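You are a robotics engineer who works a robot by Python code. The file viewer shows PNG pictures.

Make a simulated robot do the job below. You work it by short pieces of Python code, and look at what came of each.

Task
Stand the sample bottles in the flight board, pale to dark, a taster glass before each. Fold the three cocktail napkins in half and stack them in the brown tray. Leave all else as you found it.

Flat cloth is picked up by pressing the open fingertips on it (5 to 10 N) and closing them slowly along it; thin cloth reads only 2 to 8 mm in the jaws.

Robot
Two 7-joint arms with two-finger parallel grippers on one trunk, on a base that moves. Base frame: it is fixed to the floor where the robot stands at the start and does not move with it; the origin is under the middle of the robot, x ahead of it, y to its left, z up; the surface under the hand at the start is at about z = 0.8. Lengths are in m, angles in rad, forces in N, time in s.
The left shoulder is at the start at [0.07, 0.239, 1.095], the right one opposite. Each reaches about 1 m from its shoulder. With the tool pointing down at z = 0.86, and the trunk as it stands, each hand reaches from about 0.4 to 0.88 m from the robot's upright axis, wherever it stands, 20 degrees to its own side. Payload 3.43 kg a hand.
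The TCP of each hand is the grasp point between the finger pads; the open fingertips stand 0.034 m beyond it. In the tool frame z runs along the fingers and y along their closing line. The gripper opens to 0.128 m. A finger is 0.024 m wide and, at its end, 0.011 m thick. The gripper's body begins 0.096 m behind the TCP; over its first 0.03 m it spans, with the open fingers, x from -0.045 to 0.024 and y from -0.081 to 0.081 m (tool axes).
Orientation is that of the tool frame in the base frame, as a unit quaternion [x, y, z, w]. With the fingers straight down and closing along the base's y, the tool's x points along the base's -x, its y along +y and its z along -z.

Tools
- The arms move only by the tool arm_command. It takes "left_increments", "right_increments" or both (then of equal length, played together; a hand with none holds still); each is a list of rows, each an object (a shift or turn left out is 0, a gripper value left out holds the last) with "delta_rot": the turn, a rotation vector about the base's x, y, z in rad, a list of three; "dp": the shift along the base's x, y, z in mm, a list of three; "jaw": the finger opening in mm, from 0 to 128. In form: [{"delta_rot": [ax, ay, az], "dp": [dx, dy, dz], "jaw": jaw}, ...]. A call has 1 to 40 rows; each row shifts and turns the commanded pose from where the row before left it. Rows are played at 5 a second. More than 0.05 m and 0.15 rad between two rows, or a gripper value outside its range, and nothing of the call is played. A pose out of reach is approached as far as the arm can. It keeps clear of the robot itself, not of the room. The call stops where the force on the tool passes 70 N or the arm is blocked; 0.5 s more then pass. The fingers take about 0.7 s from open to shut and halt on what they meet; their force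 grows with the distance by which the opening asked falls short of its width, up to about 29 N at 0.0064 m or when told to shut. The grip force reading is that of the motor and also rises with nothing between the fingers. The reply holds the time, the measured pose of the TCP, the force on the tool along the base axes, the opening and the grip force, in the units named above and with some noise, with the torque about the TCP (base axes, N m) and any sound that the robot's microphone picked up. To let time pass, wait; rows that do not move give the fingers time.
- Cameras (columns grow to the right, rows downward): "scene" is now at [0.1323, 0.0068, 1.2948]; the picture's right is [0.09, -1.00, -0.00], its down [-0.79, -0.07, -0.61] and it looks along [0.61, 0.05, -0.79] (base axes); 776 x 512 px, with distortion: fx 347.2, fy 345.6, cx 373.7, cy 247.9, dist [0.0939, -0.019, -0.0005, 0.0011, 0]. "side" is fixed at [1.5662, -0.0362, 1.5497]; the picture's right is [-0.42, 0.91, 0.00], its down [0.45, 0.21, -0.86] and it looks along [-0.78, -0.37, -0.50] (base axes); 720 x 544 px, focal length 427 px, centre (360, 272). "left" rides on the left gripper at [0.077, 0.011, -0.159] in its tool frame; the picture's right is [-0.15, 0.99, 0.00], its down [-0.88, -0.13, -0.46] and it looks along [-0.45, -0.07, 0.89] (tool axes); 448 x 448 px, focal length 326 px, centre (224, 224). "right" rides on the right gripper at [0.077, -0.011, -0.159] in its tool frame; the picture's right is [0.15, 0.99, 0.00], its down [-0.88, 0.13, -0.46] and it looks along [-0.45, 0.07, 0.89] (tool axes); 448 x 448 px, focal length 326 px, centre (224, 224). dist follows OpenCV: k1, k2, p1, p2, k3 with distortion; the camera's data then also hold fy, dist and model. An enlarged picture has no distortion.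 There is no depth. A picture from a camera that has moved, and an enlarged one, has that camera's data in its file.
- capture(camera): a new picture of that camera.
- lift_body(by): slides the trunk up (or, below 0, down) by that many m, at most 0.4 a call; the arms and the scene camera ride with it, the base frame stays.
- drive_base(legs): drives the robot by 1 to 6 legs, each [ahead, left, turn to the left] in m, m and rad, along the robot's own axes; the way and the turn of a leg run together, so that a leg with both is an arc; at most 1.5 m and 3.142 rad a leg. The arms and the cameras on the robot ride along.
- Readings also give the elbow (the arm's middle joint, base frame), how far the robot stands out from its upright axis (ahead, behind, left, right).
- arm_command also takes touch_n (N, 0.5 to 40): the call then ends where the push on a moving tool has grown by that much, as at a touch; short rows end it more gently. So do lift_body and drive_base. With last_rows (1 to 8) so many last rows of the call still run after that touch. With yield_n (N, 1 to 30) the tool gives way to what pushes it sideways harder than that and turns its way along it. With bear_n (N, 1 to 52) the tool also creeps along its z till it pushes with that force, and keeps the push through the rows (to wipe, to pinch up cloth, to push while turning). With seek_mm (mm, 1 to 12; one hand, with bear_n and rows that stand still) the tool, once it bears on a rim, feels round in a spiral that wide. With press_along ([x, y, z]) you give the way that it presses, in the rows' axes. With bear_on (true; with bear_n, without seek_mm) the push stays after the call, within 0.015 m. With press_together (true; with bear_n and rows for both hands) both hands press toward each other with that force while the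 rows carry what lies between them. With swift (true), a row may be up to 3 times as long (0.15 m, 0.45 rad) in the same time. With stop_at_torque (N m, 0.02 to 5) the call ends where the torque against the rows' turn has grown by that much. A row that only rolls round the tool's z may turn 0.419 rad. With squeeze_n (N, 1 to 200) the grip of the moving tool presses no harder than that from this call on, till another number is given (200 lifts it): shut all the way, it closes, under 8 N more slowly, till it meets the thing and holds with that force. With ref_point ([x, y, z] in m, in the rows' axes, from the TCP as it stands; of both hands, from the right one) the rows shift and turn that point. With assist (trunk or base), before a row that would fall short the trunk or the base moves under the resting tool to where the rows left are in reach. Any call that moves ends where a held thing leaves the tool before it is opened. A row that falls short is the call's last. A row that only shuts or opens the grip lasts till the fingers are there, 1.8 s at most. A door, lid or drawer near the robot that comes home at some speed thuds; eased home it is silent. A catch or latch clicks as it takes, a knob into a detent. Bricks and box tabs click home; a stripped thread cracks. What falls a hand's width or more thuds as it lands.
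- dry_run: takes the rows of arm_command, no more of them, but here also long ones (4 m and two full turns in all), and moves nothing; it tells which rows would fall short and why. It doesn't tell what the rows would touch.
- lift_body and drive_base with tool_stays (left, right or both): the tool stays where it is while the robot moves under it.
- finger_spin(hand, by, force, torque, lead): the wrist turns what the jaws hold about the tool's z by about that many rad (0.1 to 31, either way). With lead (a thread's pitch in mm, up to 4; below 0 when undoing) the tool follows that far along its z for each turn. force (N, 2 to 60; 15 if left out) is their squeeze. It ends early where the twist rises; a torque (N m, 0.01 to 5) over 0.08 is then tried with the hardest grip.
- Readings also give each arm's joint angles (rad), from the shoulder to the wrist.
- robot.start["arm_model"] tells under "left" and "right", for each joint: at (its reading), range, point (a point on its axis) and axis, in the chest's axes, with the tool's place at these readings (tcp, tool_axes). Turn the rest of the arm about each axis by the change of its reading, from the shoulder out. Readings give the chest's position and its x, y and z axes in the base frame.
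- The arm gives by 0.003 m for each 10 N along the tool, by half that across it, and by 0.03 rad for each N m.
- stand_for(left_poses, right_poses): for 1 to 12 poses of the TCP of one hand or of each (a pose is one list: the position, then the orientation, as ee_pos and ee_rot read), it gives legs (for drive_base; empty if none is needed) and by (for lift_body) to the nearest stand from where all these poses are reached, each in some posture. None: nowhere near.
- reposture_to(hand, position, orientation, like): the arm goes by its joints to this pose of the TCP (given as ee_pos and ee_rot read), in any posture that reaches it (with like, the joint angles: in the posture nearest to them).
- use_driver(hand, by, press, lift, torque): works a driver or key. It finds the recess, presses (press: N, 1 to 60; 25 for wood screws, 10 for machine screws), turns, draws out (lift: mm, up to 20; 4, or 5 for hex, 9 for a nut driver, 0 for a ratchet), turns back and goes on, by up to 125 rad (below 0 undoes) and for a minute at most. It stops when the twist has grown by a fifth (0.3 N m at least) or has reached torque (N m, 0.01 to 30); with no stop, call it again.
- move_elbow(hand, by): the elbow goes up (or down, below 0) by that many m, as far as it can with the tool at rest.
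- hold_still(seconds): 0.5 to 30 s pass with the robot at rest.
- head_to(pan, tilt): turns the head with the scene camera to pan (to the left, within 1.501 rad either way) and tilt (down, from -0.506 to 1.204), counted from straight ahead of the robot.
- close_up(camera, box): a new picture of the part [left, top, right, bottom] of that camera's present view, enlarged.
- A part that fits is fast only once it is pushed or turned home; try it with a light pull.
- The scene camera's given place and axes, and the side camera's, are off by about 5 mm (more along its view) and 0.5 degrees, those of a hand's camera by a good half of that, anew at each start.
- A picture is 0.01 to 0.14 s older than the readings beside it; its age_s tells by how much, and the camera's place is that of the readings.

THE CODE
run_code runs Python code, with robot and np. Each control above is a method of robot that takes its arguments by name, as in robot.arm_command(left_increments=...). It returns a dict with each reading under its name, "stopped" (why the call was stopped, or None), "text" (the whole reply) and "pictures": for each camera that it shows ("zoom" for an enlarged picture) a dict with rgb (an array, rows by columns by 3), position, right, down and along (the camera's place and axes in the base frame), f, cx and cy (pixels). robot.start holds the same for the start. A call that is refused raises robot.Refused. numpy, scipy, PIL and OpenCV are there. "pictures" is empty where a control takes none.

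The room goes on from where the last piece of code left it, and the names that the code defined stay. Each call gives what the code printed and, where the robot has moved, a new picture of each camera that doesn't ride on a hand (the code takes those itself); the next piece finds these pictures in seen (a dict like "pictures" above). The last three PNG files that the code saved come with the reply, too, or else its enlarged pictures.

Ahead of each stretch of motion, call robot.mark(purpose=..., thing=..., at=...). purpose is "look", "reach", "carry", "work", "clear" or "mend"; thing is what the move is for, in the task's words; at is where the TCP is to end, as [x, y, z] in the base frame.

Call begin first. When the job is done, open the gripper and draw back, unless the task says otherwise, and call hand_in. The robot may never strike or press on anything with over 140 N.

Request:
begin()

```text
The code runs in /workdir/runs/start0.
t: 0.0
left_ee_pos: [0.5518, 0.1787, 0.9576]
left_ee_rot: [0.001, 1.0, 0.0, -0.001]
left_force: [0.1, -0.9, -0.3]
left_moment: [-0.01, 0.0, 0.0]
left_gripper_width: 0.128
left_grip_force: 0.0
left_joint angles: [1.408, 0.614, -1.054, 1.944, 1.595, -2.011, 1.3]
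left_elbow: [0.4329, 0.4669, 1.0515]
right_ee_pos: [0.4888, -0.1823, 1.0622]
right_ee_rot: [0.001, 1.0, 0.001, 0.0]
right_force: [-0.1, -0.4, -0.2]
right_moment: [-0.01, -0.02, 0.01]
right_gripper_width: 0.1282
right_grip_force: 0.1
right_joint angles: [1.677, 0.654, -1.093, 2.028, -1.232, 2.009, -1.672]
right_elbow: [0.4234, -0.4738, 1.1484]
trunk travel left (down, up): [-0.575, 0.365]
robot x, y, heading: [-0.0016, -0.0029, 0.004]
stands out: [0.601, 0.299, 0.545, 0.559]
chest position: [0.0048, 0.0004, 1.0941]
chest axes: [[1.0, 0.0, -0.0043], [0.0, 1.0, 0.0], [0.0043, 0.0, 1.0]]
head pan, tilt: [0.089, 0.911]
at 0 s; pictures: scene, side
```

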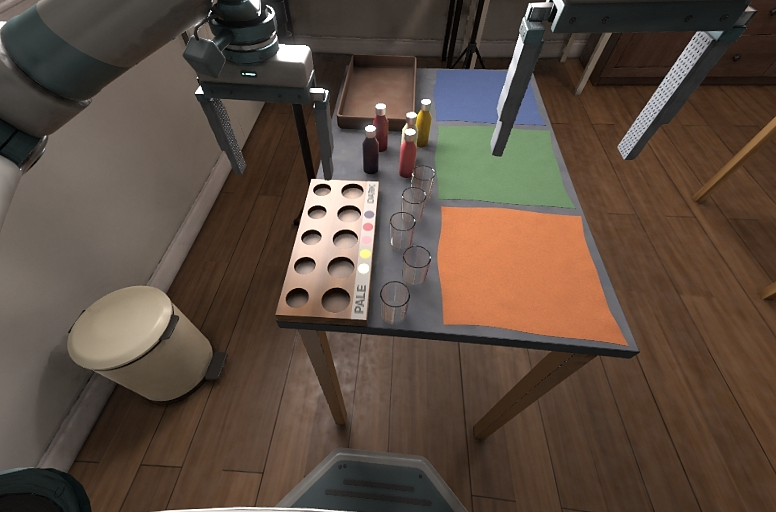

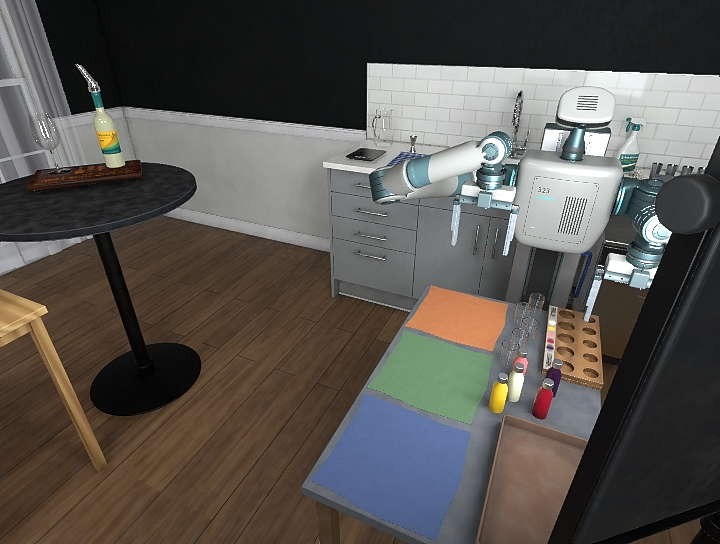

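```python
from PIL import Image
import cv2, json
print({k:(type(v)) for k,v in robot.start.items()})
for c,p in robot.start['pictures'].items():
    print(c,{k:v for k,v in p.items() if k!='rgb'})
print(robot.start['arm_model'])
r=robot.close_up(camera='scene',box=[260,160,460,340])
z1=r['pictures']['zoom']; print({k:v for k,v in z1.items() if k!='rgb'}, z1['rgb'].shape)
r=robot.close_up(camera='scene',box=[320,40,460,200])
z2=r['pictures']['zoom']
r=robot.close_up(camera='side',box=[470,280,620,430])
z3=r['pictures']['zoom']
```

```text
{'stopped': <class 'NoneType'>, 'text': <class 'str'>, 't': <class 'float'>, 'left_ee_pos': <class 'list'>, 'left_ee_rot': <class 'list'>, 'left_force': <class 'list'>, 'left_moment': <class 'list'>, 'left_gripper_width': <class 'float'>, 'left_grip_force': <class 'float'>, 'left_joint angles': <class 'list'>, 'left_elbow': <class 'list'>, 'right_ee_pos': <class 'list'>, 'right_ee_rot': <class 'list'>, 'right_force': <class 'list'>, 'right_moment': <class 'list'>, 'right_gripper_width': <class 'float'>, 'right_grip_force': <class 'float'>, 'right_joint angles': <class 'list'>, 'right_elbow': <class 'list'>, 'trunk travel left (down, up)': <class 'list'>, 'robot x, y, heading': <class 'list'>, 'stands out': <class 'list'>, 'chest position': <class 'list'>, 'chest axes': <class 'list'>, 'head pan, tilt': <class 'list'>, 'pictures': <class 'dict'>, 'arm_model': <class 'dict'>}
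scene {'position': array([0.1323, 0.0068, 1.2948]), 'right': array([ 8.870e-02, -9.961e-01, -4.000e-04]), 'down': array([-0.7895, -0.0701, -0.6097]), 'along': array([ 0.6073,  0.0544, -0.7926]), 'f': 347.2, 'cx': 373.7, 'cy': 247.9, 'fy': 345.6, 'dist': array([ 0.0939, -0.019 , -0.0005,  0.0011,  0.    ]), 'model': 'radial', 'age_s': 0.025}
right {'position': array([ 0.4131, -0.1937,  1.2223]), 'right': array([-1.457e-01,  9.894e-01, -3.000e-04]), 'down': array([0.8809, 0.1299, 0.4552]), 'along': array([ 0.4503,  0.0661, -0.8904]), 'f': 326.5, 'cx': 224.0, 'cy': 224.0, 'age_s': 0.052}
left {'position': array([0.4737, 0.1895, 1.1157]), 'right': array([1.468e-01, 9.892e-01, 5.000e-04]), 'down': array([ 0.8817, -0.131 ,  0.4532]), 'along': array([ 0.4484, -0.0661, -0.8914]), 'f': 326.5, 'cx': 224.0, 'cy': 224.0, 'age_s': 0.027}
side {'position': array([ 1.5662, -0.0362,  1.5497]), 'right': array([-0.425 ,  0.9052,  0.    ]), 'down': array([ 0.4547,  0.2135, -0.8647]), 'along': array([-0.7827, -0.3675, -0.5023]), 'f': 427.3, 'cx': 360.0, 'cy': 272.0, 'age_s': 0.048}
{'left': {'at': [1.40761, 0.61366, -1.05331, 1.94499, 1.59523, -2.01149, 1.30097], 'range': [[-1.15192, 2.96706], [-0.40143, 2.56563], [-2.56563, 2.56563], [0.03491, 2.51327], [-2.86234, 2.86234], [-2.00713, 2.00713], [-3.00197, 3.00197]], 'point': [[0.0653, 0.1633, 0.0006], [0.0653, 0.2395, 0.0006], [0.1691, 0.3135, -0.016], [0.4298, 0.463, -0.0414], [0.4868, 0.3781, 0.0056], [0.5412, 0.1786, 0.1037], [0.5417, 0.1786, 0.0487]], 'axis': [[0.0, -1.0, 0.0], [0.1583, 0.0, 0.9874], [-0.8072, -0.5759, 0.1294], [0.1438, -0.4045, -0.9032], [-0.2378, 0.8718, -0.4283], [-0.9638, -0.2664, -0.0071], [-0.0074, 0.0, 1.0]], 'slides': [False, False, False, False, False, False, False], 'tcp': [0.543, 0.1786, -0.1323], 'tool_axes':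 [[-1.0, 0.0001, -0.0074], [0.0001, 1.0, 0.0], [0.0074, 0.0, -1.0]]}, 'right': {'at': [1.67761, 0.65467, -1.0931, 2.0279, -1.2329, 2.00922, -1.67185], 'range': [[-1.15192, 2.96706], [-0.40143, 2.56563], [-2.56563, 2.56563], [0.03491, 2.51327], [-2.86234, 2.86234], [-2.00713, 2.00713], [-3.00197, 3.00197]], 'point': [[0.0653, -0.1632, 0.0006], [0.0653, -0.2394, 0.0007], [0.1667, -0.3176, 0.012], [0.419, -0.4772, 0.0552], [0.4586, -0.3879, 0.111], [0.4789, -0.1817, 0.2083], [0.4793, -0.1817, 0.1533]], 'axis': [[0.0, -1.0, 0.0], [0.1109, 0.0, -0.9938], [0.7884, -0.6089, 0.088], [-0.3767, -0.3647, 0.8516], [0.0885, 0.9009, 0.4249], [-0.9948, 0.1013, -0.0075], [0.0075, -0.0003, -1.0]], 'slides': [False, False, False, False, False, False, False], 'tcp': [0.4806, -0.1818, -0.0277], 'tool_axes': [[-1.0, 0.0004, -0.0075], [0.0004, 1.0, -0.0003], [0.0075, -0.0003, -1.0]]}}
{'position': array([0.1323, 0.0068, 1.2948]), 'right': array([ 8.870e-02, -9.961e-01, -4.000e-04]), 'down': array([-0.7895, -0.0701, -0.6097]), 'along': array([ 0.6073,  0.0544, -0.7926]), 'f': 991.1, 'cx': 426.4, 'cy': 250.3, 'age_s': 0.025} (513, 776, 3)
at 0 s; pictures: 002_zoom.png, 003_zoom.png, 004_zoom.png
```

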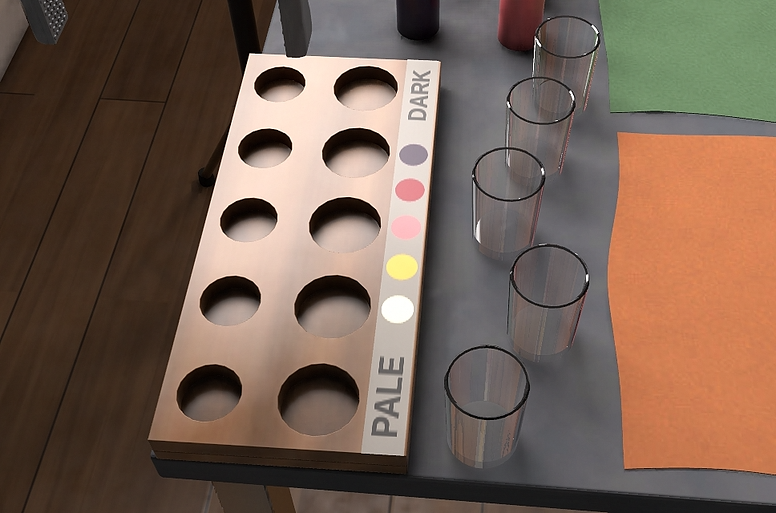

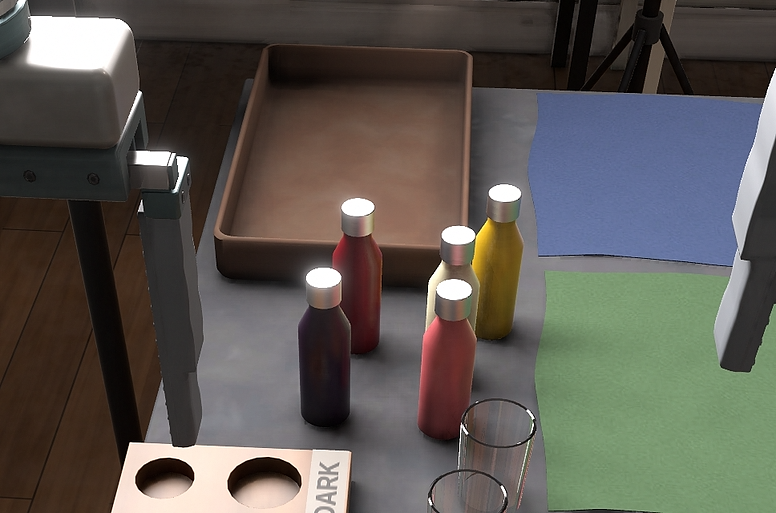

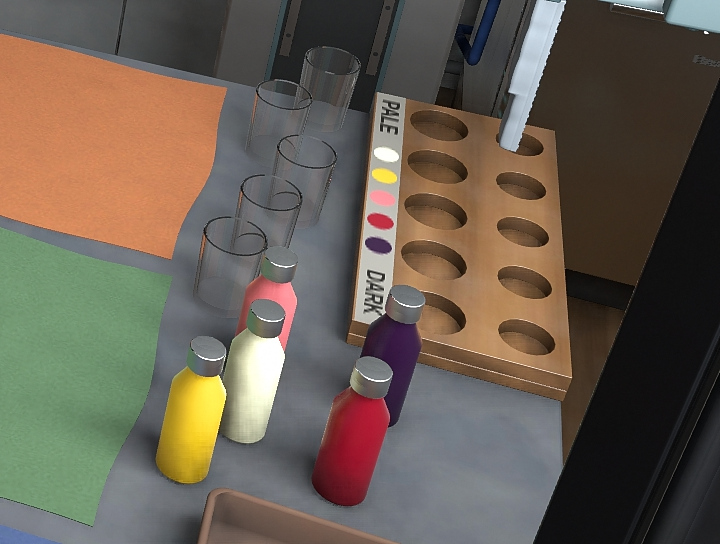

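```python
from scipy.spatial.transform import Rotation as R
from scipy.optimize import least_squares
def ray(p,u,v):
    if 'dist' in p and p.get('dist') is not None and np.any(p['dist']):
        K=np.array([[p['f'],0,p['cx']],[0,p.get('fy',p['f']),p['cy']],[0,0,1]])
        x,y=cv2.undistortPoints(np.array([[[u,v]]],float),K,np.array(p['dist']))[0,0]
    else:
        x=(u-p['cx'])/p['f']; y=(v-p['cy'])/p.get('fy',p['f'])
    d=x*np.array(p['right'])+y*np.array(p['down'])+np.array(p['along'])
    return np.array(p['position']), d/np.linalg.norm(d)
def onz(p,u,v,z):
    o,d=ray(p,u,v); return o+d*(z-o[2])/d[2]
def proj(p,X):
    X=np.atleast_2d(X)-np.array(p['position'])
    c=np.stack([X@p['right'],X@p['down'],X@p['along']],1)
    x=c[:,0]/c[:,2]; y=c[:,1]/c[:,2]
    if 'dist' in p and p.get('dist') is not None:
        k1,k2,p1,p2,k3=p['dist']; r2=x*x+y*y; k=1+k1*r2+k2*r2**2+k3*r2**3
        x,y=x*k+2*p1*x*y+p2*(r2+2*x*x), y*k+p1*(r2+2*y*y)+2*p2*x*y
    return np.stack([x*p['f']+p['cx'],y*p.get('fy',p['f'])+p['cy']],1)
def tri(*obs):
    A=np.zeros((3,3));b=np.zeros(3);rs=[]
    for p,u,v in obs:
        o,d=ray(p,u,v);M=np.eye(3)-np.outer(d,d);A+=M;b+=M@o;rs.append((o,M))
    X=np.linalg.solve(A,b)
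    return X,[round(float(np.linalg.norm(M@(X-o))),4) for o,M in rs]
def save(p,name,s=1):
    im=p['rgb'] if isinstance(p,dict) else p
    im=Image.fromarray(np.ascontiguousarray(im))
    if s!=1: im=im.resize((int(im.width*s),int(im.height*s)),Image.LANCZOS)
    im.save(name)
np.set_printoptions(precision=4,suppress=True)
S=robot.start['pictures']
save(S['left'],'l.png',2); save(S['right'],'r.png',2)
# caps
caps={'purple':((323,277),(406,295)),'red':((358,206),(372,367)),'pink':((454,288),(280,256)),'white':((458,233),(267,308)),'yellow':((505,192),(207,346))}
for k,(a,b) in caps.items(): print(k,tri((z2,*a),(z3,*b)))
gl=[((487,375),(331,60)),((549,275),(283,95)),((508,174),(306,152)),((541,100),(271,192)),((567,36),(234,235))]
for a,b in gl: print('glass',tri((z1,*a),(z3,*b)))
hb=[((209,392),(520,143)),((230,300),(521,185)),((249,219),(523,232)),((265,148),(525,282)),((280,84),(527,337))]
for a,b in hb: print('hb',tri((z1,*a),(z3,*b)))
hg=[((318,399),(439,125)),((332,306),(437,166)),((345,224),(435,211)),((356,152),(434,260)),((366,88),(432,313))]
for a,b in hg: print('hg',tri((z1,*a),(z3,*b)))
print('orange corner',tri((z1,624,468),(z3,226,88)),tri((z1,618,132),(z3,172,259)))
print('green corner',tri((z1,610,112),(z3,171,277)),tri((z2,546,271),(z3,93,525)))
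```

```text
purple (array([0.7241, 0.0609, 0.9   ]), [0.0058, 0.0058])
red (array([0.8001, 0.0464, 0.9014]), [0.0055, 0.0055])
pink (array([ 0.7207, -0.0149,  0.9003]), [0.0047, 0.0047])
white (array([ 0.7757, -0.016 ,  0.9017]), [0.0048, 0.0048])
yellow (array([ 0.8249, -0.0441,  0.9019]), [0.0043, 0.0043])
glass (array([ 0.3921, -0.0062,  0.8547]), [0.0052, 0.0052])
glass (array([ 0.4593, -0.0361,  0.8536]), [0.0044, 0.0044])
glass (array([ 0.5309, -0.011 ,  0.8546]), [0.0047, 0.0047])
glass (array([ 0.5941, -0.0288,  0.8563]), [0.0042, 0.0042])
glass (array([ 0.6558, -0.0453,  0.8574]), [0.0046, 0.0046])
hb (array([0.3891, 0.143 , 0.8179]), [0.006, 0.006])
hb (array([0.4493, 0.1439, 0.8191]), [0.0061, 0.0061])
hb (array([0.5101, 0.1451, 0.8194]), [0.0059, 0.0059])
hb (array([0.5698, 0.1464, 0.82  ]), [0.0058, 0.0058])
hb (array([0.6301, 0.1474, 0.8206]), [0.0056, 0.0056])
hg (array([0.3906, 0.0836, 0.8174]), [0.0056, 0.0056])
hg (array([0.4511, 0.0847, 0.8185]), [0.0057, 0.0057])
hg (array([0.512 , 0.0857, 0.8192]), [0.0056, 0.0056])
hg (array([0.5724, 0.0872, 0.8197]), [0.0052, 0.0052])
hg (array([0.6324, 0.0884, 0.8202]), [0.005, 0.005])
orange corner (array([ 0.376 , -0.0829,  0.7948]), [0.0036, 0.0036]) (array([ 0.6269, -0.0853,  0.7995]), [0.0027, 0.0027])
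green corner (array([ 0.6467, -0.0813,  0.7991]), [0.0038, 0.0038]) (array([ 0.8938, -0.0843,  0.8028]), [0.0028, 0.0028])
at 0 s; pictures: l.png, r.png
```

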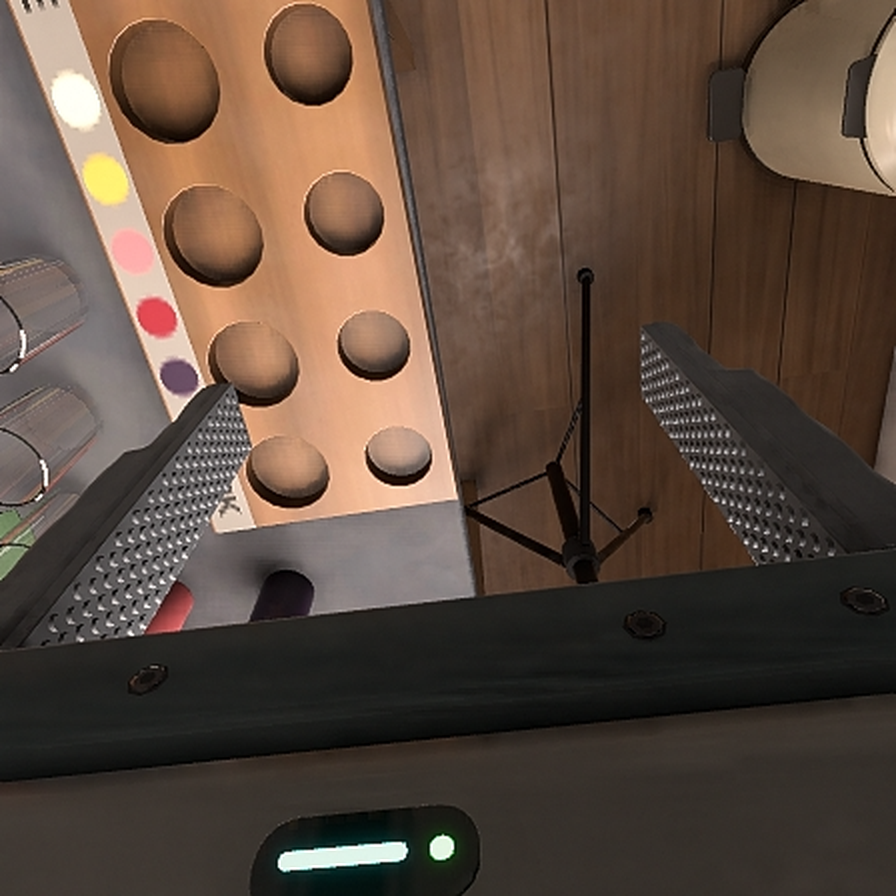

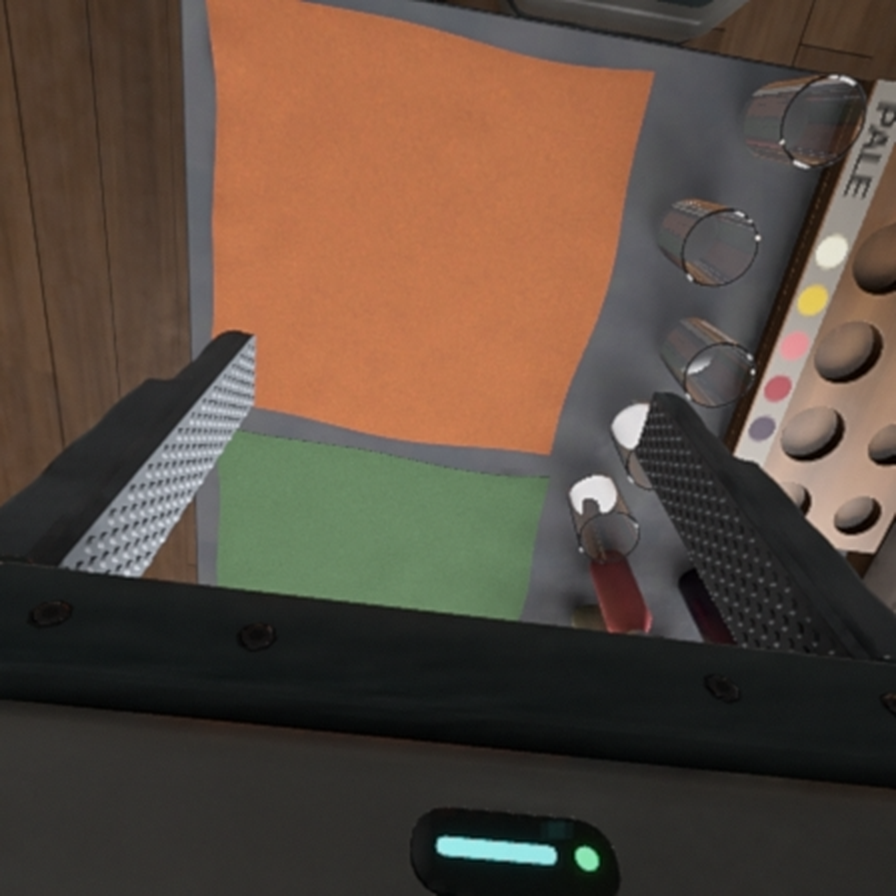

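```python
def zoom(cam,box):
    return robot.close_up(camera=cam,box=box)['pictures']['zoom']
zs_fl=zoom('scene',[200,110,350,210])
zs_fr=zoom('scene',[480,80,660,200])
zd_f=zoom('side',[430,180,620,330])
```

```text
at 0 s; pictures: 005_zoom.png, 006_zoom.png, 007_zoom.png
```

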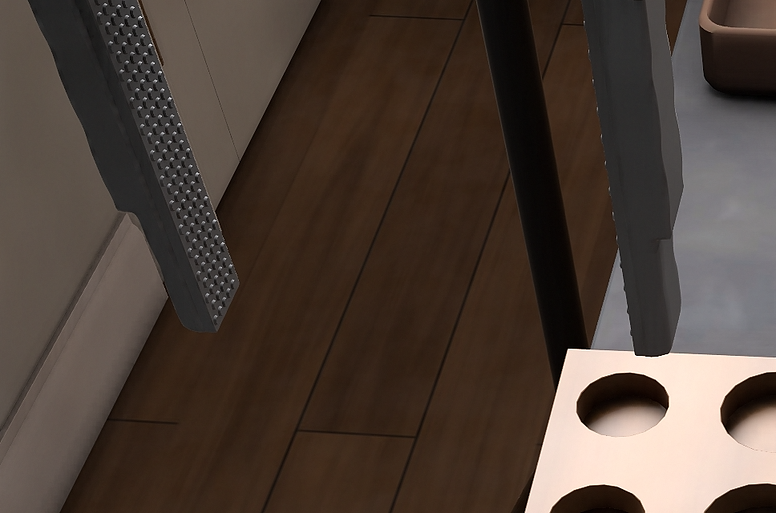

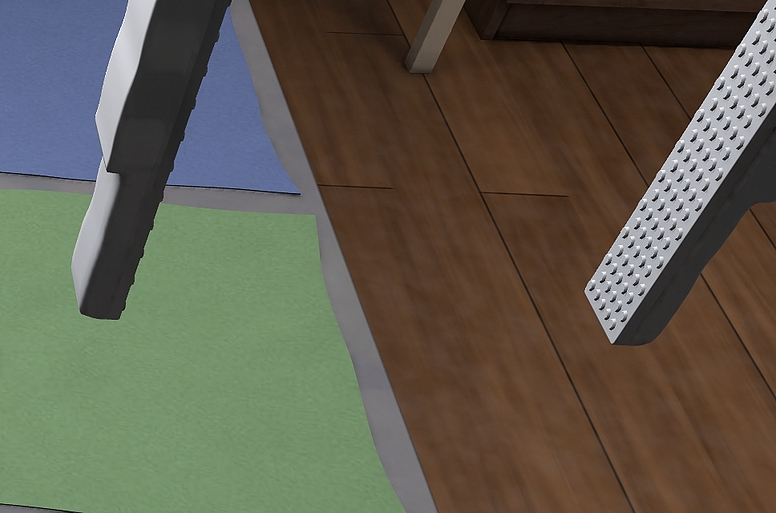

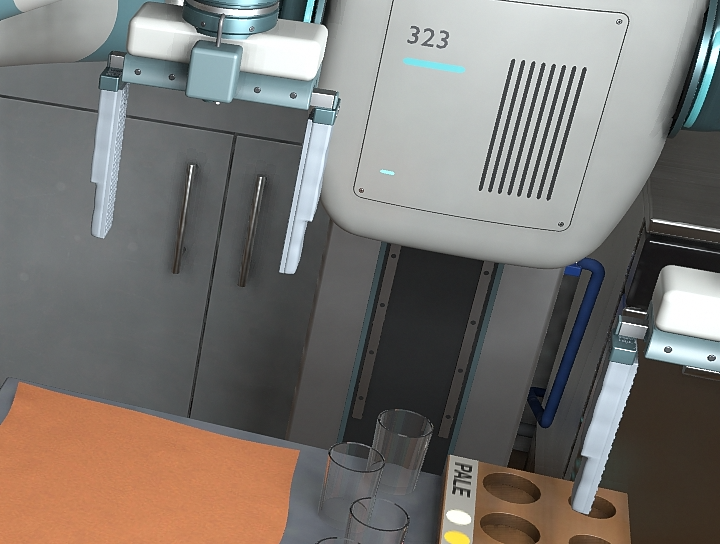

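```python
st=robot.start
def tool(st,h):
    return np.array(st[h+'_ee_pos']),R.from_quat(st[h+'_ee_rot']).as_matrix()
for h,ps in (('left',[zs_fl,zd_f,S['left']]),('right',[zs_fr,zd_f,S['right']])):
    t,Rm=tool(st,h)
    for sy in (1,-1):
        for sx in (1,-1):
            X=t+Rm@np.array([sx*0.012,sy*0.064,0.034])
            print(h,sx,sy,X,[proj(p,X)[0].round(1) for p in ps])
zl=zoom('left',[0,0,280,280]); zr=zoom('right',[228,0,448,300])
print(zl['rgb'].shape,zr['rgb'].shape)
save(zl,'zl.png',2); save(zr,'zr.png',2)
```

```text
left 1 1 [0.5399 0.2427 0.9236] [array([245., 343.]), array([812.8, 538.6]), array([327., 165.])]
left -1 1 [0.5639 0.2427 0.9236] [array([268.4, 292.6]), array([816.7, 559.5]), array([327.1, 201.2])]
left 1 -1 [0.5396 0.1147 0.9236] [array([654.7, 368.4]), array([597.3, 489.5]), array([121.8, 193.6])]
left -1 -1 [0.5636 0.1147 0.9236] [array([667.7, 316.7]), array([597.1, 508.5]), array([132.1, 227. ])]
right 1 1 [ 0.4769 -0.1182  1.0283] [array([140. , 343.6]), array([287.9, 249.8]), array([327.5, 188.8])]
right -1 1 [ 0.5009 -0.1183  1.0283] [array([128.5, 289.5]), array([282.6, 263.4]), array([317. , 222.3])]
right 1 -1 [ 0.4767 -0.2462  1.0281] [array([621.4, 371.9]), array([116.5, 217.7]), array([123.2, 159.3])]
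right -1 -1 [ 0.5007 -0.2463  1.0281] [array([593. , 315.9]), array([108.6, 230.3]), array([122.9, 195.7])]
(448, 448, 3) (448, 448, 3)
at 0 s; pictures: zl.png, zr.png
```

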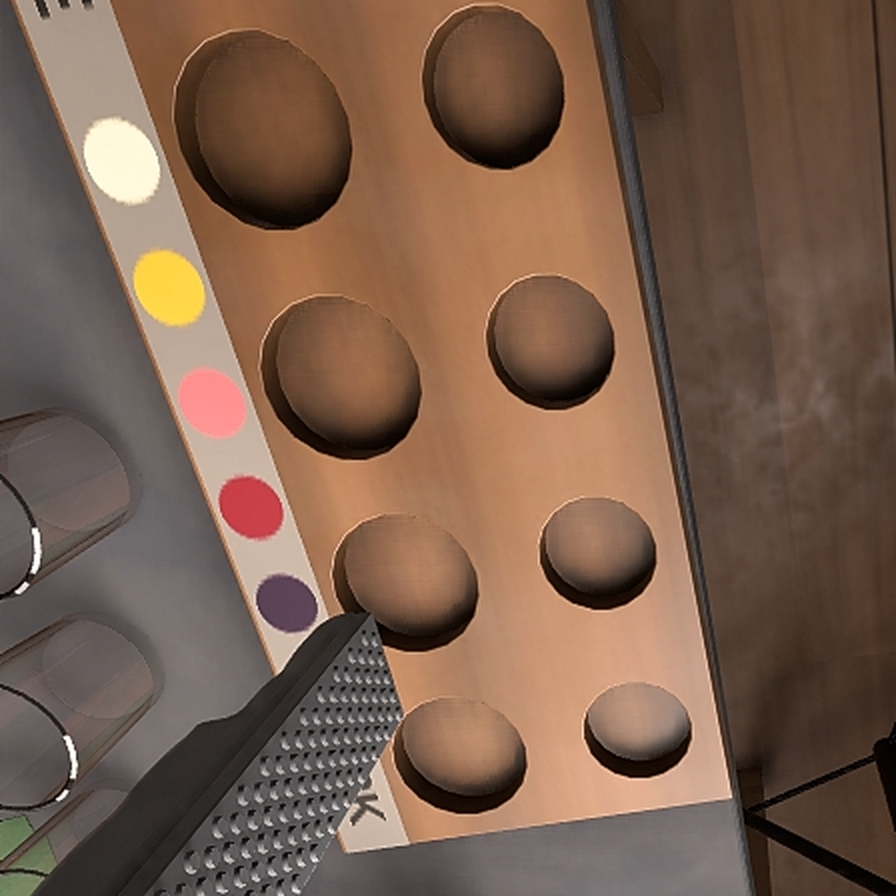

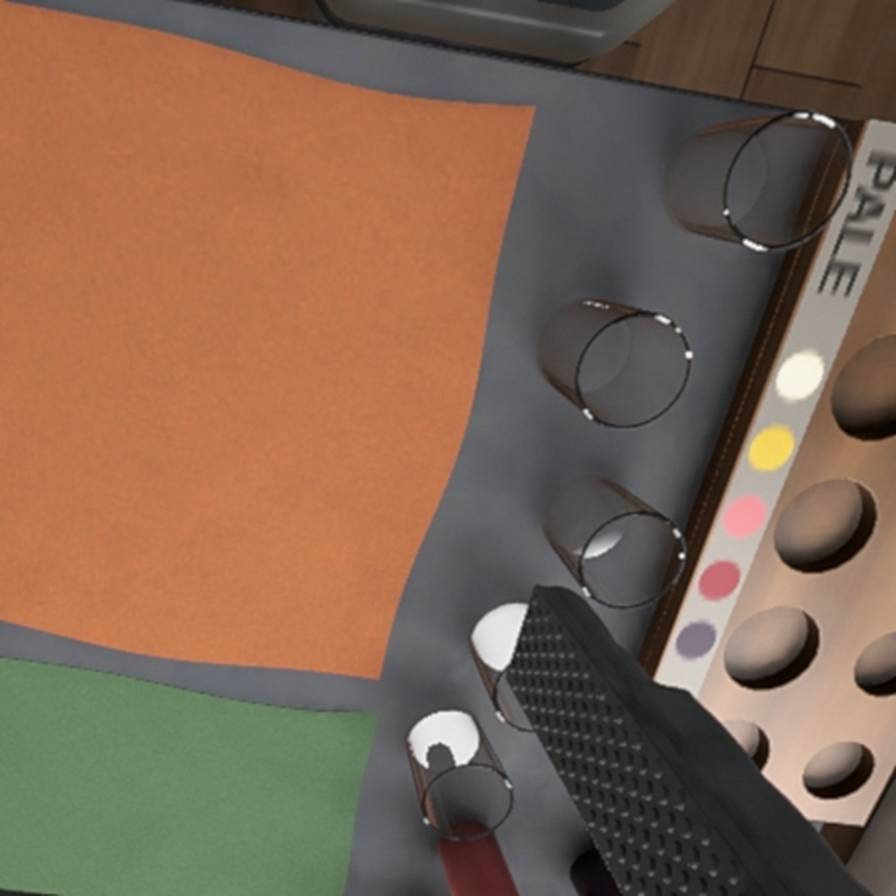

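```python
zlf=zoom('left',[100,100,350,350]); zrf=zoom('right',[100,100,350,350])
save(zlf,'zlf.png',2); save(zrf,'zrf.png',2)
zb=zoom('side',[490,330,580,425]); save(zb,'zb.png',1.5)
```

```text
at 0 s; pictures: zlf.png, zrf.png, zb.png
```

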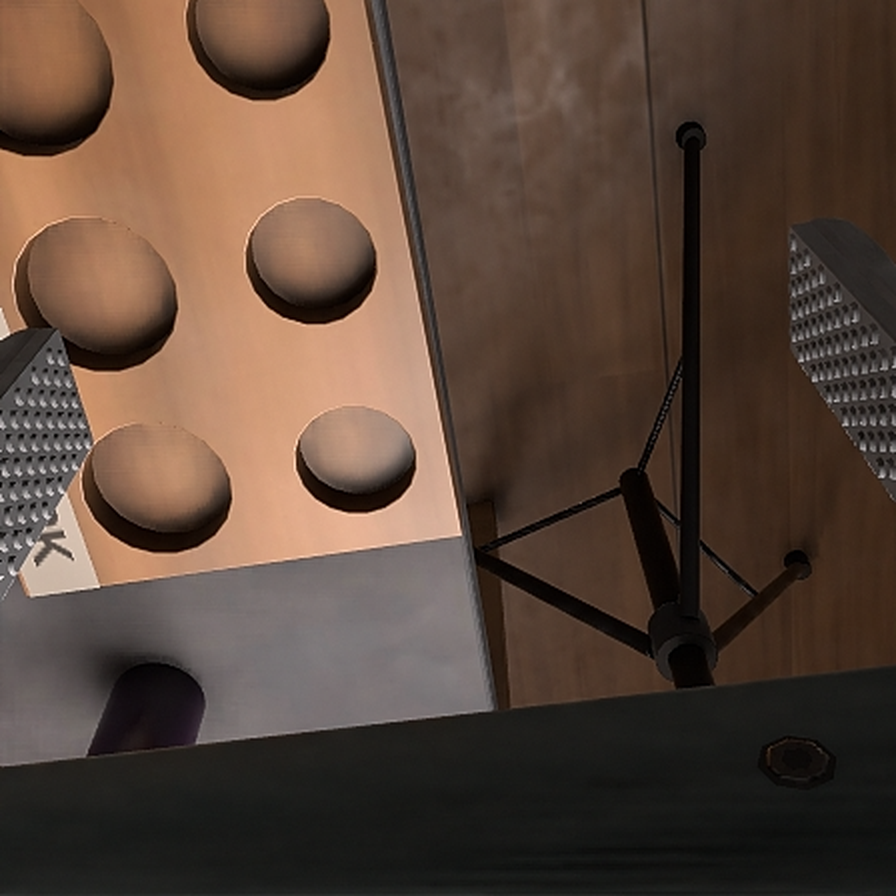

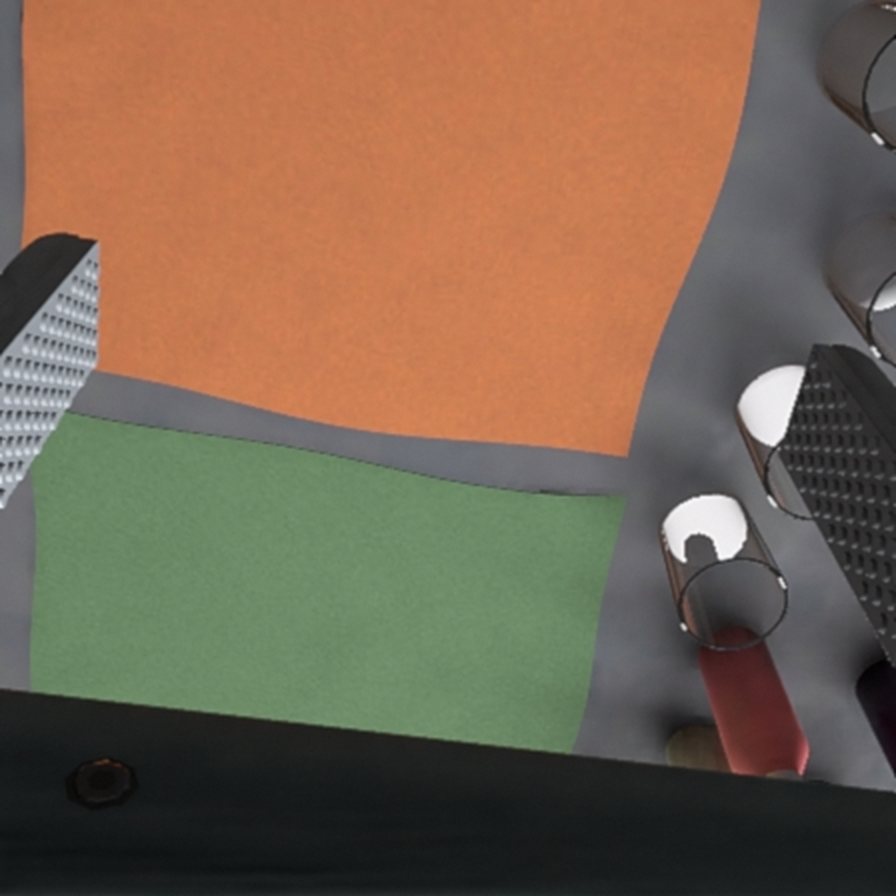

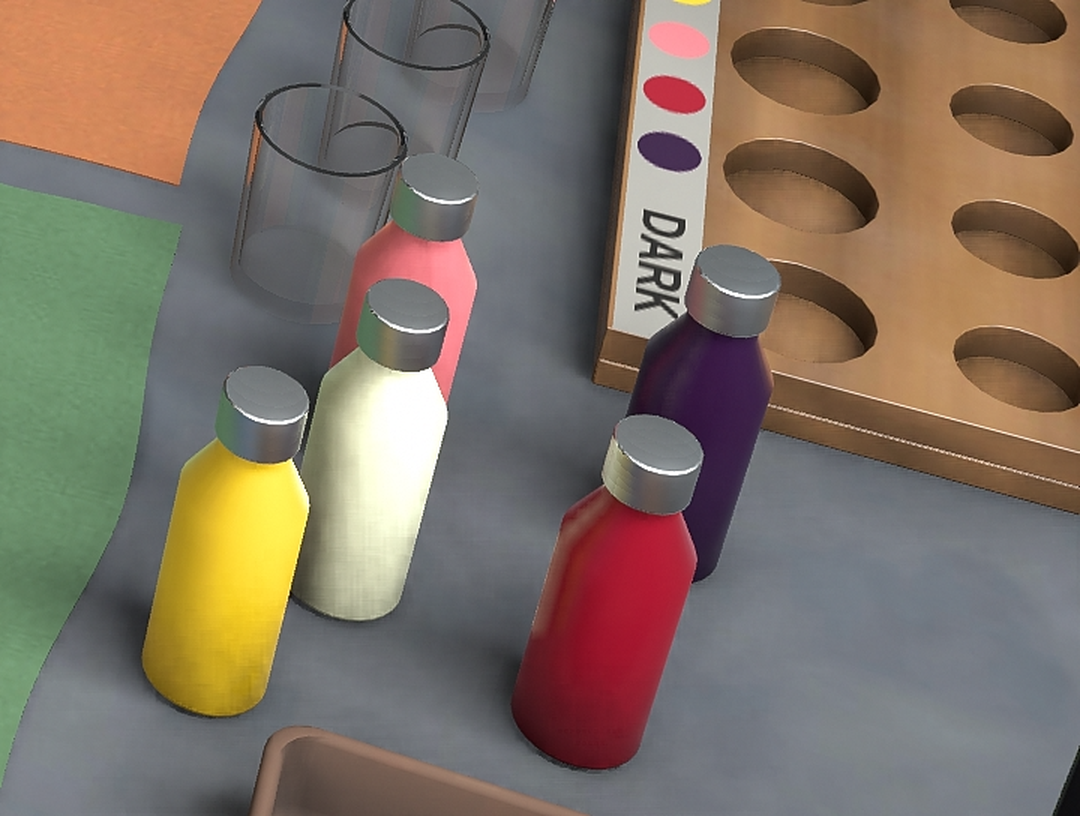

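```python
def corr(p,c):
    # c: 6 numbers in the camera's own axes (shift, rotvec)
    M=np.stack([p['right'],p['down'],p['along']],1).astype(float)
    U,_,Vt=np.linalg.svd(M); M=U@Vt
    M2=M@R.from_rotvec(c[3:]).as_matrix()
    q=dict(p); q['position']=np.array(p['position'])+M@c[:3]
    q['right'],q['down'],q['along']=M2[:,0],M2[:,1],M2[:,2]
    return q
obs=[] # cam, pic, name, u, v, sigma(px)
def O(cam,p,n,u,v,s=1.0,sc=1): obs.append((cam,p,n,u/sc,v/sc,s))
for i,(a,b) in enumerate(hb): O('scene',z1,f'hb{i}',*a); O('side',z3,f'hb{i}',*b,1.0 if i else 3)
for i,(a,b) in enumerate(hg): O('scene',z1,f'hg{i}',*a); O('side',z3,f'hg{i}',*b,1.0 if i<4 else 3)
for i,a in zip((1,2,3,4),((493.5,86),(550.5,341),(597.5,552),(638,729.5))): O('left',zl,f'hb{i}',*a,0.7,2)
for i,a in zip((1,2,3,4),((263,129),(341,376.5),(405.5,582),(460,755))): O('left',zl,f'hg{i}',*a,0.7,2)
for n,a in (('hg2',(825,525)),('hg3',(771,647)),('hb4',(838,770))): O('right',zr,n,*a,0.8,2)
dots=[((397,309),(386,154),(122,161),(800,375)),((402,267),(384,176),(169,287),(771,447)),((406,227),(382,198),(212,402),(745,516)),((410,190),(380,221),(251,507),(719,580)),((413,154),(378,245),(287,603),(696,639))]
for i,(a,b,c,d) in enumerate(dots):
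    O('scene',z1,f'd{i}',*a);O('side',z3,f'd{i}',*b);O('left',zl,f'd{i}',*c,0.6,2);O('right',zr,f'd{i}',*d,0.6,2)
O('scene',z1,'c_fl',249,54);O('side',z3,'c_fl',572,378);O('left',zl,'c_fl',731,798,0.7,2);O('right',zr,'c_fl',863,825,1,2)
O('scene',z1,'c_nl',148,439);O('side',z3,'c_nl',555,131)
O('scene',z1,'c_nr',409,456,2);O('side',z3,'c_nr',376,93,2)
O('scene',z1,'o_nl',624,468);O('side',z3,'o_nl',226,88);O('right',zr,'o_nl',535,107,0.7,2)
O('scene',z1,'o_fl',618,132);O('side',z3,'o_fl',172,259);O('right',zr,'o_fl',380,679,0.7,2)
O('scene',z1,'g_nl',610,112);O('side',z3,'g_nl',171,277);O('right',zr,'g_nl',377,713,0.7,2)
O('scene',z2,'g_fl',546,271);O('side',z3,'g_fl',93,525)
O('scene',S['scene'],'o_nr',627,345,0.7);O('side',zd_f,'o_nr',19,382)
for i,(a,b) in enumerate(gl): O('scene',z1,f'gl{i}',*a); O('side',z3,f'gl{i}',*b)
for i,a in ((0,(788,181)),(1,(633,369)),(2,(632,559)),(4,(468,801))): O('right',zr,f'gl{i}',*a,0.7,2)
for k,(a,b) in {'purple':((323,275),(737,271)),'red':((358,205),(659,444)),'pink':((454,287),(440,178)),'white':((458,233),(408,305)),'yellow':((505,191),(266,394))}.items():
    O('scene',z2,k,*a); O('side',zb,k,*b,1.5,1.5)
fo=[('scene',zs_fl,'left',1,1,217,332,2),('scene',zs_fl,'left',-1,1,239,284,2),('scene',zs_fl,'left',1,-1,636,356,3),
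('scene',zs_fr,'right',1,-1,613,343,2),('scene',zs_fr,'right',-1,-1,585,291,2),('scene',zs_fr,'right',1,1,119,319,3),
('left',zlf,'left',1,1,790/2,226/2,1),('left',zlf,'left',-1,1,791/2,346/2,1.5),('left',zlf,'left',1,-1,59/2,328/2,1),('left',zlf,'left',-1,-1,93/2,441/2,1.5),
('right',zrf,'right',1,-1,98/2,241/2,1),('right',zrf,'right',-1,-1,98/2,366/2,1.5),('right',zrf,'right',1,1,813/2,345/2,1),('right',zrf,'right',-1,1,779/2,455/2,1.5),
('side',zd_f,'right',-1,-1,104,238,2),('side',zd_f,'right',-1,1,279,272,2),('side',zd_f,'left',-1,-1,588,515,2)]
names=sorted({o[2] for o in obs}); cams=['scene','side','left','right']
X0={n:tri(*[(o[1],o[3],o[4]) for o in obs if o[2]==n])[0] for n in names}
def unpack(x):
    C={c:x[6*i:6*i+6] for i,c in enumerate(cams)}
    P={n:x[24+3*i:27+3*i] for i,n in enumerate(names)}
    e=x[24+3*len(names):]
    return C,P,e
def res(x,verbose=False):
    C,P,e=unpack(x); r=[]
    for cam,p,n,u,v,s in obs:
        d=(proj(corr(p,C[cam]),P[n])[0]-[u,v])/s; r+=list(d)
        if verbose and np.abs(d).max()>1.5: print(cam,n,d)
    for cam,p,h,sx,sy,u,v,s in fo:
        t,Rm=tool(st,h)
        X=t+Rm@np.array([sx*(0.012+e[0]),sy*(0.064+e[1]),0.034+e[2]])
        if cam not in('left','right'): X=X+(e[7:10] if h=='left' else e[10:13])
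        d=(proj(corr(p,C[cam]),X)[0]-[u,v])/s; r+=list(d)
        if verbose: print(cam,h,sx,sy,d)
    for c in cams:
        k=1 if c in('scene','side') else 0.6
        r+=list(C[c][:3]/(0.004*k)); r+=list(C[c][3:]/(0.007*k))
    r+=list(e[:3]/0.001); r+=list(e[7:13]/0.0006)
    for n in names:
        if n[:2] in('hb','hg','c_') or (n[0]=='d'): r.append((P[n][2]-e[3])/0.0004)
        elif n[:2] in('o_','g_'): r.append((P[n][2]-e[4])/0.0007)
        elif n[:2]=='gl': r.append((P[n][2]-e[5])/0.0004)
        else: r.append((P[n][2]-e[6])/0.0004)
    return np.array(r)
x0=np.concatenate([np.zeros(24)]+[X0[n] for n in names]+[[0,0,0,0.82,0.8,0.855,0.9],np.zeros(6)])
sol=least_squares(res,x0,x_scale=0.001,loss='soft_l1',f_scale=2)
C,P,e=unpack(sol.x); res(sol.x,True); print(sol.cost,C,e)
for n in names: print(n,P[n])
```

```text
scene gl0 [0.2653 4.0437]
scene left 1 1 [ 0.0806 -0.1536]
scene left -1 1 [ 0.4603 -0.2587]
scene left 1 -1 [-0.6757 -0.6104]
scene right 1 -1 [-0.5917  0.2688]
scene right -1 -1 [-0.3678 -0.3324]
scene right 1 1 [ 0.2669 -0.1014]
left left 1 1 [ 0.0333 -0.3642]
left left -1 1 [0.2267 0.6854]
left left 1 -1 [-0.0459  0.1711]
left left -1 -1 [0.5993 0.182 ]
right right 1 -1 [-0.4395  0.5356]
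right right -1 -1 [-0.9124 -1.4466]
right right 1 1 [ 0.4144 -0.6492]
right right -1 1 [-0.0771 -0.4911]
side right -1 -1 [-0.9092  0.0231]
side right -1 1 [-0.8563 -0.4945]
side left -1 -1 [ 0.2633 -0.3648]
40.33842558061774 {'scene': array([ 0.006 ,  0.0044,  0.0048, -0.0004, -0.0006,  0.0074]), 'side': array([-0.0055, -0.0013, -0.0016,  0.0044,  0.0074,  0.0029]), 'left': array([ 0.0039,  0.0021, -0.0023,  0.0008, -0.0003,  0.0006]), 'right': array([-0.0029, -0.0048, -0.0058, -0.0054,  0.0071,  0.0015])} [-0.0006  0.0007  0.0006  0.8206  0.7996  0.8569  0.8994 -0.0003 -0.
 -0.0004 -0.0003 -0.0001  0.0002]
c_fl [0.6551 0.1715 0.8206]
c_nl [0.3556 0.1674 0.8205]
c_nr [0.3571 0.0317 0.8205]
d0 [0.4472 0.0462 0.8207]
d1 [0.4771 0.0465 0.8206]
d2 [0.5071 0.0471 0.8207]
d3 [0.5371 0.0474 0.8207]
d4 [0.5671 0.048  0.8208]
g_fl [ 0.8853 -0.0879  0.7998]
g_nl [ 0.6381 -0.0833  0.7994]
gl0 [ 0.384  -0.0064  0.8573]
gl1 [ 0.4509 -0.0369  0.8567]
gl2 [ 0.5224 -0.0124  0.8566]
gl3 [ 0.5854 -0.0305  0.8569]
gl4 [ 0.6466 -0.0475  0.8569]
hb0 [0.3854 0.1416 0.8206]
hb1 [0.4453 0.1425 0.8207]
hb2 [0.5054 0.1433 0.8206]
hb3 [0.5653 0.1442 0.8206]
hb4 [0.6256 0.1451 0.8205]
hg0 [0.386  0.0826 0.8206]
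hg1 [0.4458 0.0835 0.8206]
hg2 [0.5061 0.0842 0.8205]
hg3 [0.5662 0.0851 0.8204]
hg4 [0.6262 0.0861 0.8205]
o_fl [ 0.6184 -0.0867  0.7999]
o_nl [ 0.3698 -0.0822  0.7994]
o_nr [ 0.3627 -0.333   0.7997]
pink [ 0.7121 -0.0172  0.8994]
purple [0.7181 0.0582 0.8994]
red [0.7939 0.0437 0.8994]
white [ 0.7677 -0.0186  0.8994]
yellow [ 0.8167 -0.0471  0.8994]
at 0 s; pictures: none, as the robot has not moved
```

```python
Z1,Z2,Z3,ZB,ZL,ZR=corr(z1,C['scene']),corr(z2,C['scene']),corr(z3,C['side']),corr(zb,C['side']),corr(zl,C['left']),corr(zr,C['right'])
def dist_ray_axis(p,u,v,c):
    o,d=ray(p,u,v); n=np.cross(d,[0,0,1]); n/=np.linalg.norm(n)
    t=((c[:2]-o[:2])@d[:2])/(d[:2]@d[:2])
    return round(float((o-c)@n),4), round(float(o[2]+t*d[2]),4)
print('hb r',[np.linalg.norm(onz(ZL,u/2,v/2,0.8206)-P['hb2']) for u,v in((486,338),(615,345),(548,273),(556,409))])
print('hg r',[np.linalg.norm(onz(ZL,u/2,v/2,0.8206)-P['hg2']) for u,v in((260,365),(422,388),(330,294),(355,459))])
print('glass rim r',[np.linalg.norm(onz(Z1,u,v,0.857)-P['gl1']) for u,v in((509,275),(590,275),(549,243),(549,308))])
print('glass sides',[dist_ray_axis(ZB,u/1.5,v/1.5,P['gl4']) for u,v in((254,122),(409,140),(231,268),(244,190))])
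print('red sides',[dist_ray_axis(ZB,u/1.5,v/1.5,P['red']) for u,v in((512,705),(641,742),(560,522),(697,562),(614,440),(704,452),(602,478),(691,497))])
print('yellow sides',[dist_ray_axis(ZB,u/1.5,v/1.5,P['yellow']) for u,v in((142,660),(267,690),(181,468),(310,503),(223,388),(309,402))])
# hole depth: far wall bottom in the side view
o,d=ray(ZB,1020/1.5,359/1.5); top=onz(ZB,1024/1.5,326/1.5,0.8206); print(top, o+d*((top[0]-o[0])/d[0]))
# tray, table, napkins
SC=corr(S['scene'],C['scene']); SD=corr(S['side'],C['side'])
print('table',onz(SC,278,321,0.8),onz(SC,638,351,0.8),onz(SD,303,488,0.8),onz(SD,430,286,0.8),onz(Z2,249,80,0.8))
print('floor things',onz(SD,145,375,0),onz(SD,100,468,0),onz(SD,333,297,0),onz(SD,412,312,0), onz(SC,146,380,0))
print('round table', onz(SD,197,182,1.0),onz(SD,197,182,0.9))
print('stool', onz(SD,47,308,0.7), onz(SD,47,308,0.75))
def rv(yaw): return (R.from_euler('z',yaw)*R.from_quat([0,1,0,0]))
for h in('left','right'):
  t,Rm=tool(st,h)
  for tgt,yaw in(([0.8167,-0.0471,0.915],0),([0.3854,0.1416,0.92],0),([0.386,0.0826,0.87],0.78),([0.386,0.0826,0.87],-0.78),([0.384,-0.006,0.87],0.78),([0.384,-0.006,0.87],-0.78),([0.384,-0.006,0.87],0)):
    print(h,tgt,yaw,robot.dry_run(**{h+'_increments':[{'dp':list((np.array(tgt)-t)*1000),'delta_rot':[0,0,yaw]}]})['text'])
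```

```text
hb r [np.float64(0.017389205404671107), np.float64(0.017435402453976824), np.float64(0.017105156839494904), np.float64(0.01782748486986835)]
hg r [np.float64(0.021640126510920066), np.float64(0.022267490521951944), np.float64(0.021331929835710625), np.float64(0.022333133434857776)]
glass rim r [np.float64(0.021919269034452397), np.float64(0.02163977753780902), np.float64(0.02191970631121621), np.float64(0.021485037291326666)]
glass sides [(-0.0207, 0.8525), (0.0218, 0.8603), (-0.0184, 0.7967), (-0.0194, 0.8269)]
red sides [(-0.0154, 0.7994), (0.0158, 0.8037), (-0.0164, 0.8647), (0.0157, 0.8678), (-0.0098, 0.8959), (0.01, 0.9019), (-0.01, 0.883), (0.0102, 0.8869)]
yellow sides [(-0.0155, 0.7989), (0.0163, 0.802), (-0.0159, 0.8681), (0.0159, 0.8689), (-0.0101, 0.8976), (0.0103, 0.9009)]
[0.6059 0.1461 0.8206] [0.6059 0.148  0.8087]
table [0.3547 0.1675 0.8   ] [ 0.3551 -0.3436  0.8   ] [ 1.1653 -0.3434  0.8   ] [ 0.3683 -0.3349  0.8   ] [1.1583 0.1653 0.8   ]
floor things [ 0.5424 -1.7248  0.    ] [ 1.0051 -1.457   0.    ] [-0.5071 -1.1903  0.    ] [-0.5632 -0.661   0.    ] [0.4688 0.8392 0.    ]
round table [ 0.3072 -1.3528  1.    ] [ 0.0784 -1.5907  0.9   ]
stool [ 0.9091 -1.5429  0.7   ] [ 0.9479 -1.4547  0.75  ]
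left [0.8167, -0.0471, 0.915] 0 left hand would fall short: row 1 (row 1: the arm is stretched; short by 0.034 m and 0.0 rad; no clear posture reaches the last pose from here; it does with the base 0.1 m ahead and 0.0 to the left; it does with the tool turned by [0.0, -0.524, 0.0] rad about the base axes; with assist the robot looks for a place from which the rows are in reach)
left [0.3854, 0.1416, 0.92] 0 every row is in reach
left [0.386, 0.0826, 0.87] 0.78 every row is in reach
left [0.386, 0.0826, 0.87] -0.78 every row is in reach
left [0.384, -0.006, 0.87] 0.78 every row is in reach
left [0.384, -0.006, 0.87] -0.78 every row is in reach
left [0.384, -0.006, 0.87] 0 every row is in reach
right [0.8167, -0.0471, 0.915] 0 right hand would fall short: row 1 (row 1: the arm is stretched; short by 0.005 m and 0.0 rad; no clear posture reaches the last pose from here; it does with the base 0.1 m ahead and 0.0 to the left; it does with the tool turned by [0.0, -0.262, 0.0] rad about the base axes; with assist the robot looks for a place from which the rows are in reach)
right [0.3854, 0.1416, 0.92] 0 every row is in reach
right [0.386, 0.0826, 0.87] 0.78 every row is in reach
right [0.386, 0.0826, 0.87] -0.78 every row is in reach
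right [0.384, -0.006, 0.87] 0.78 every row is in reach
right [0.384, -0.006, 0.87] -0.78 every row is in reach
right [0.384, -0.006, 0.87] 0 every row is in reach
at 0 s; pictures: scene, side
```

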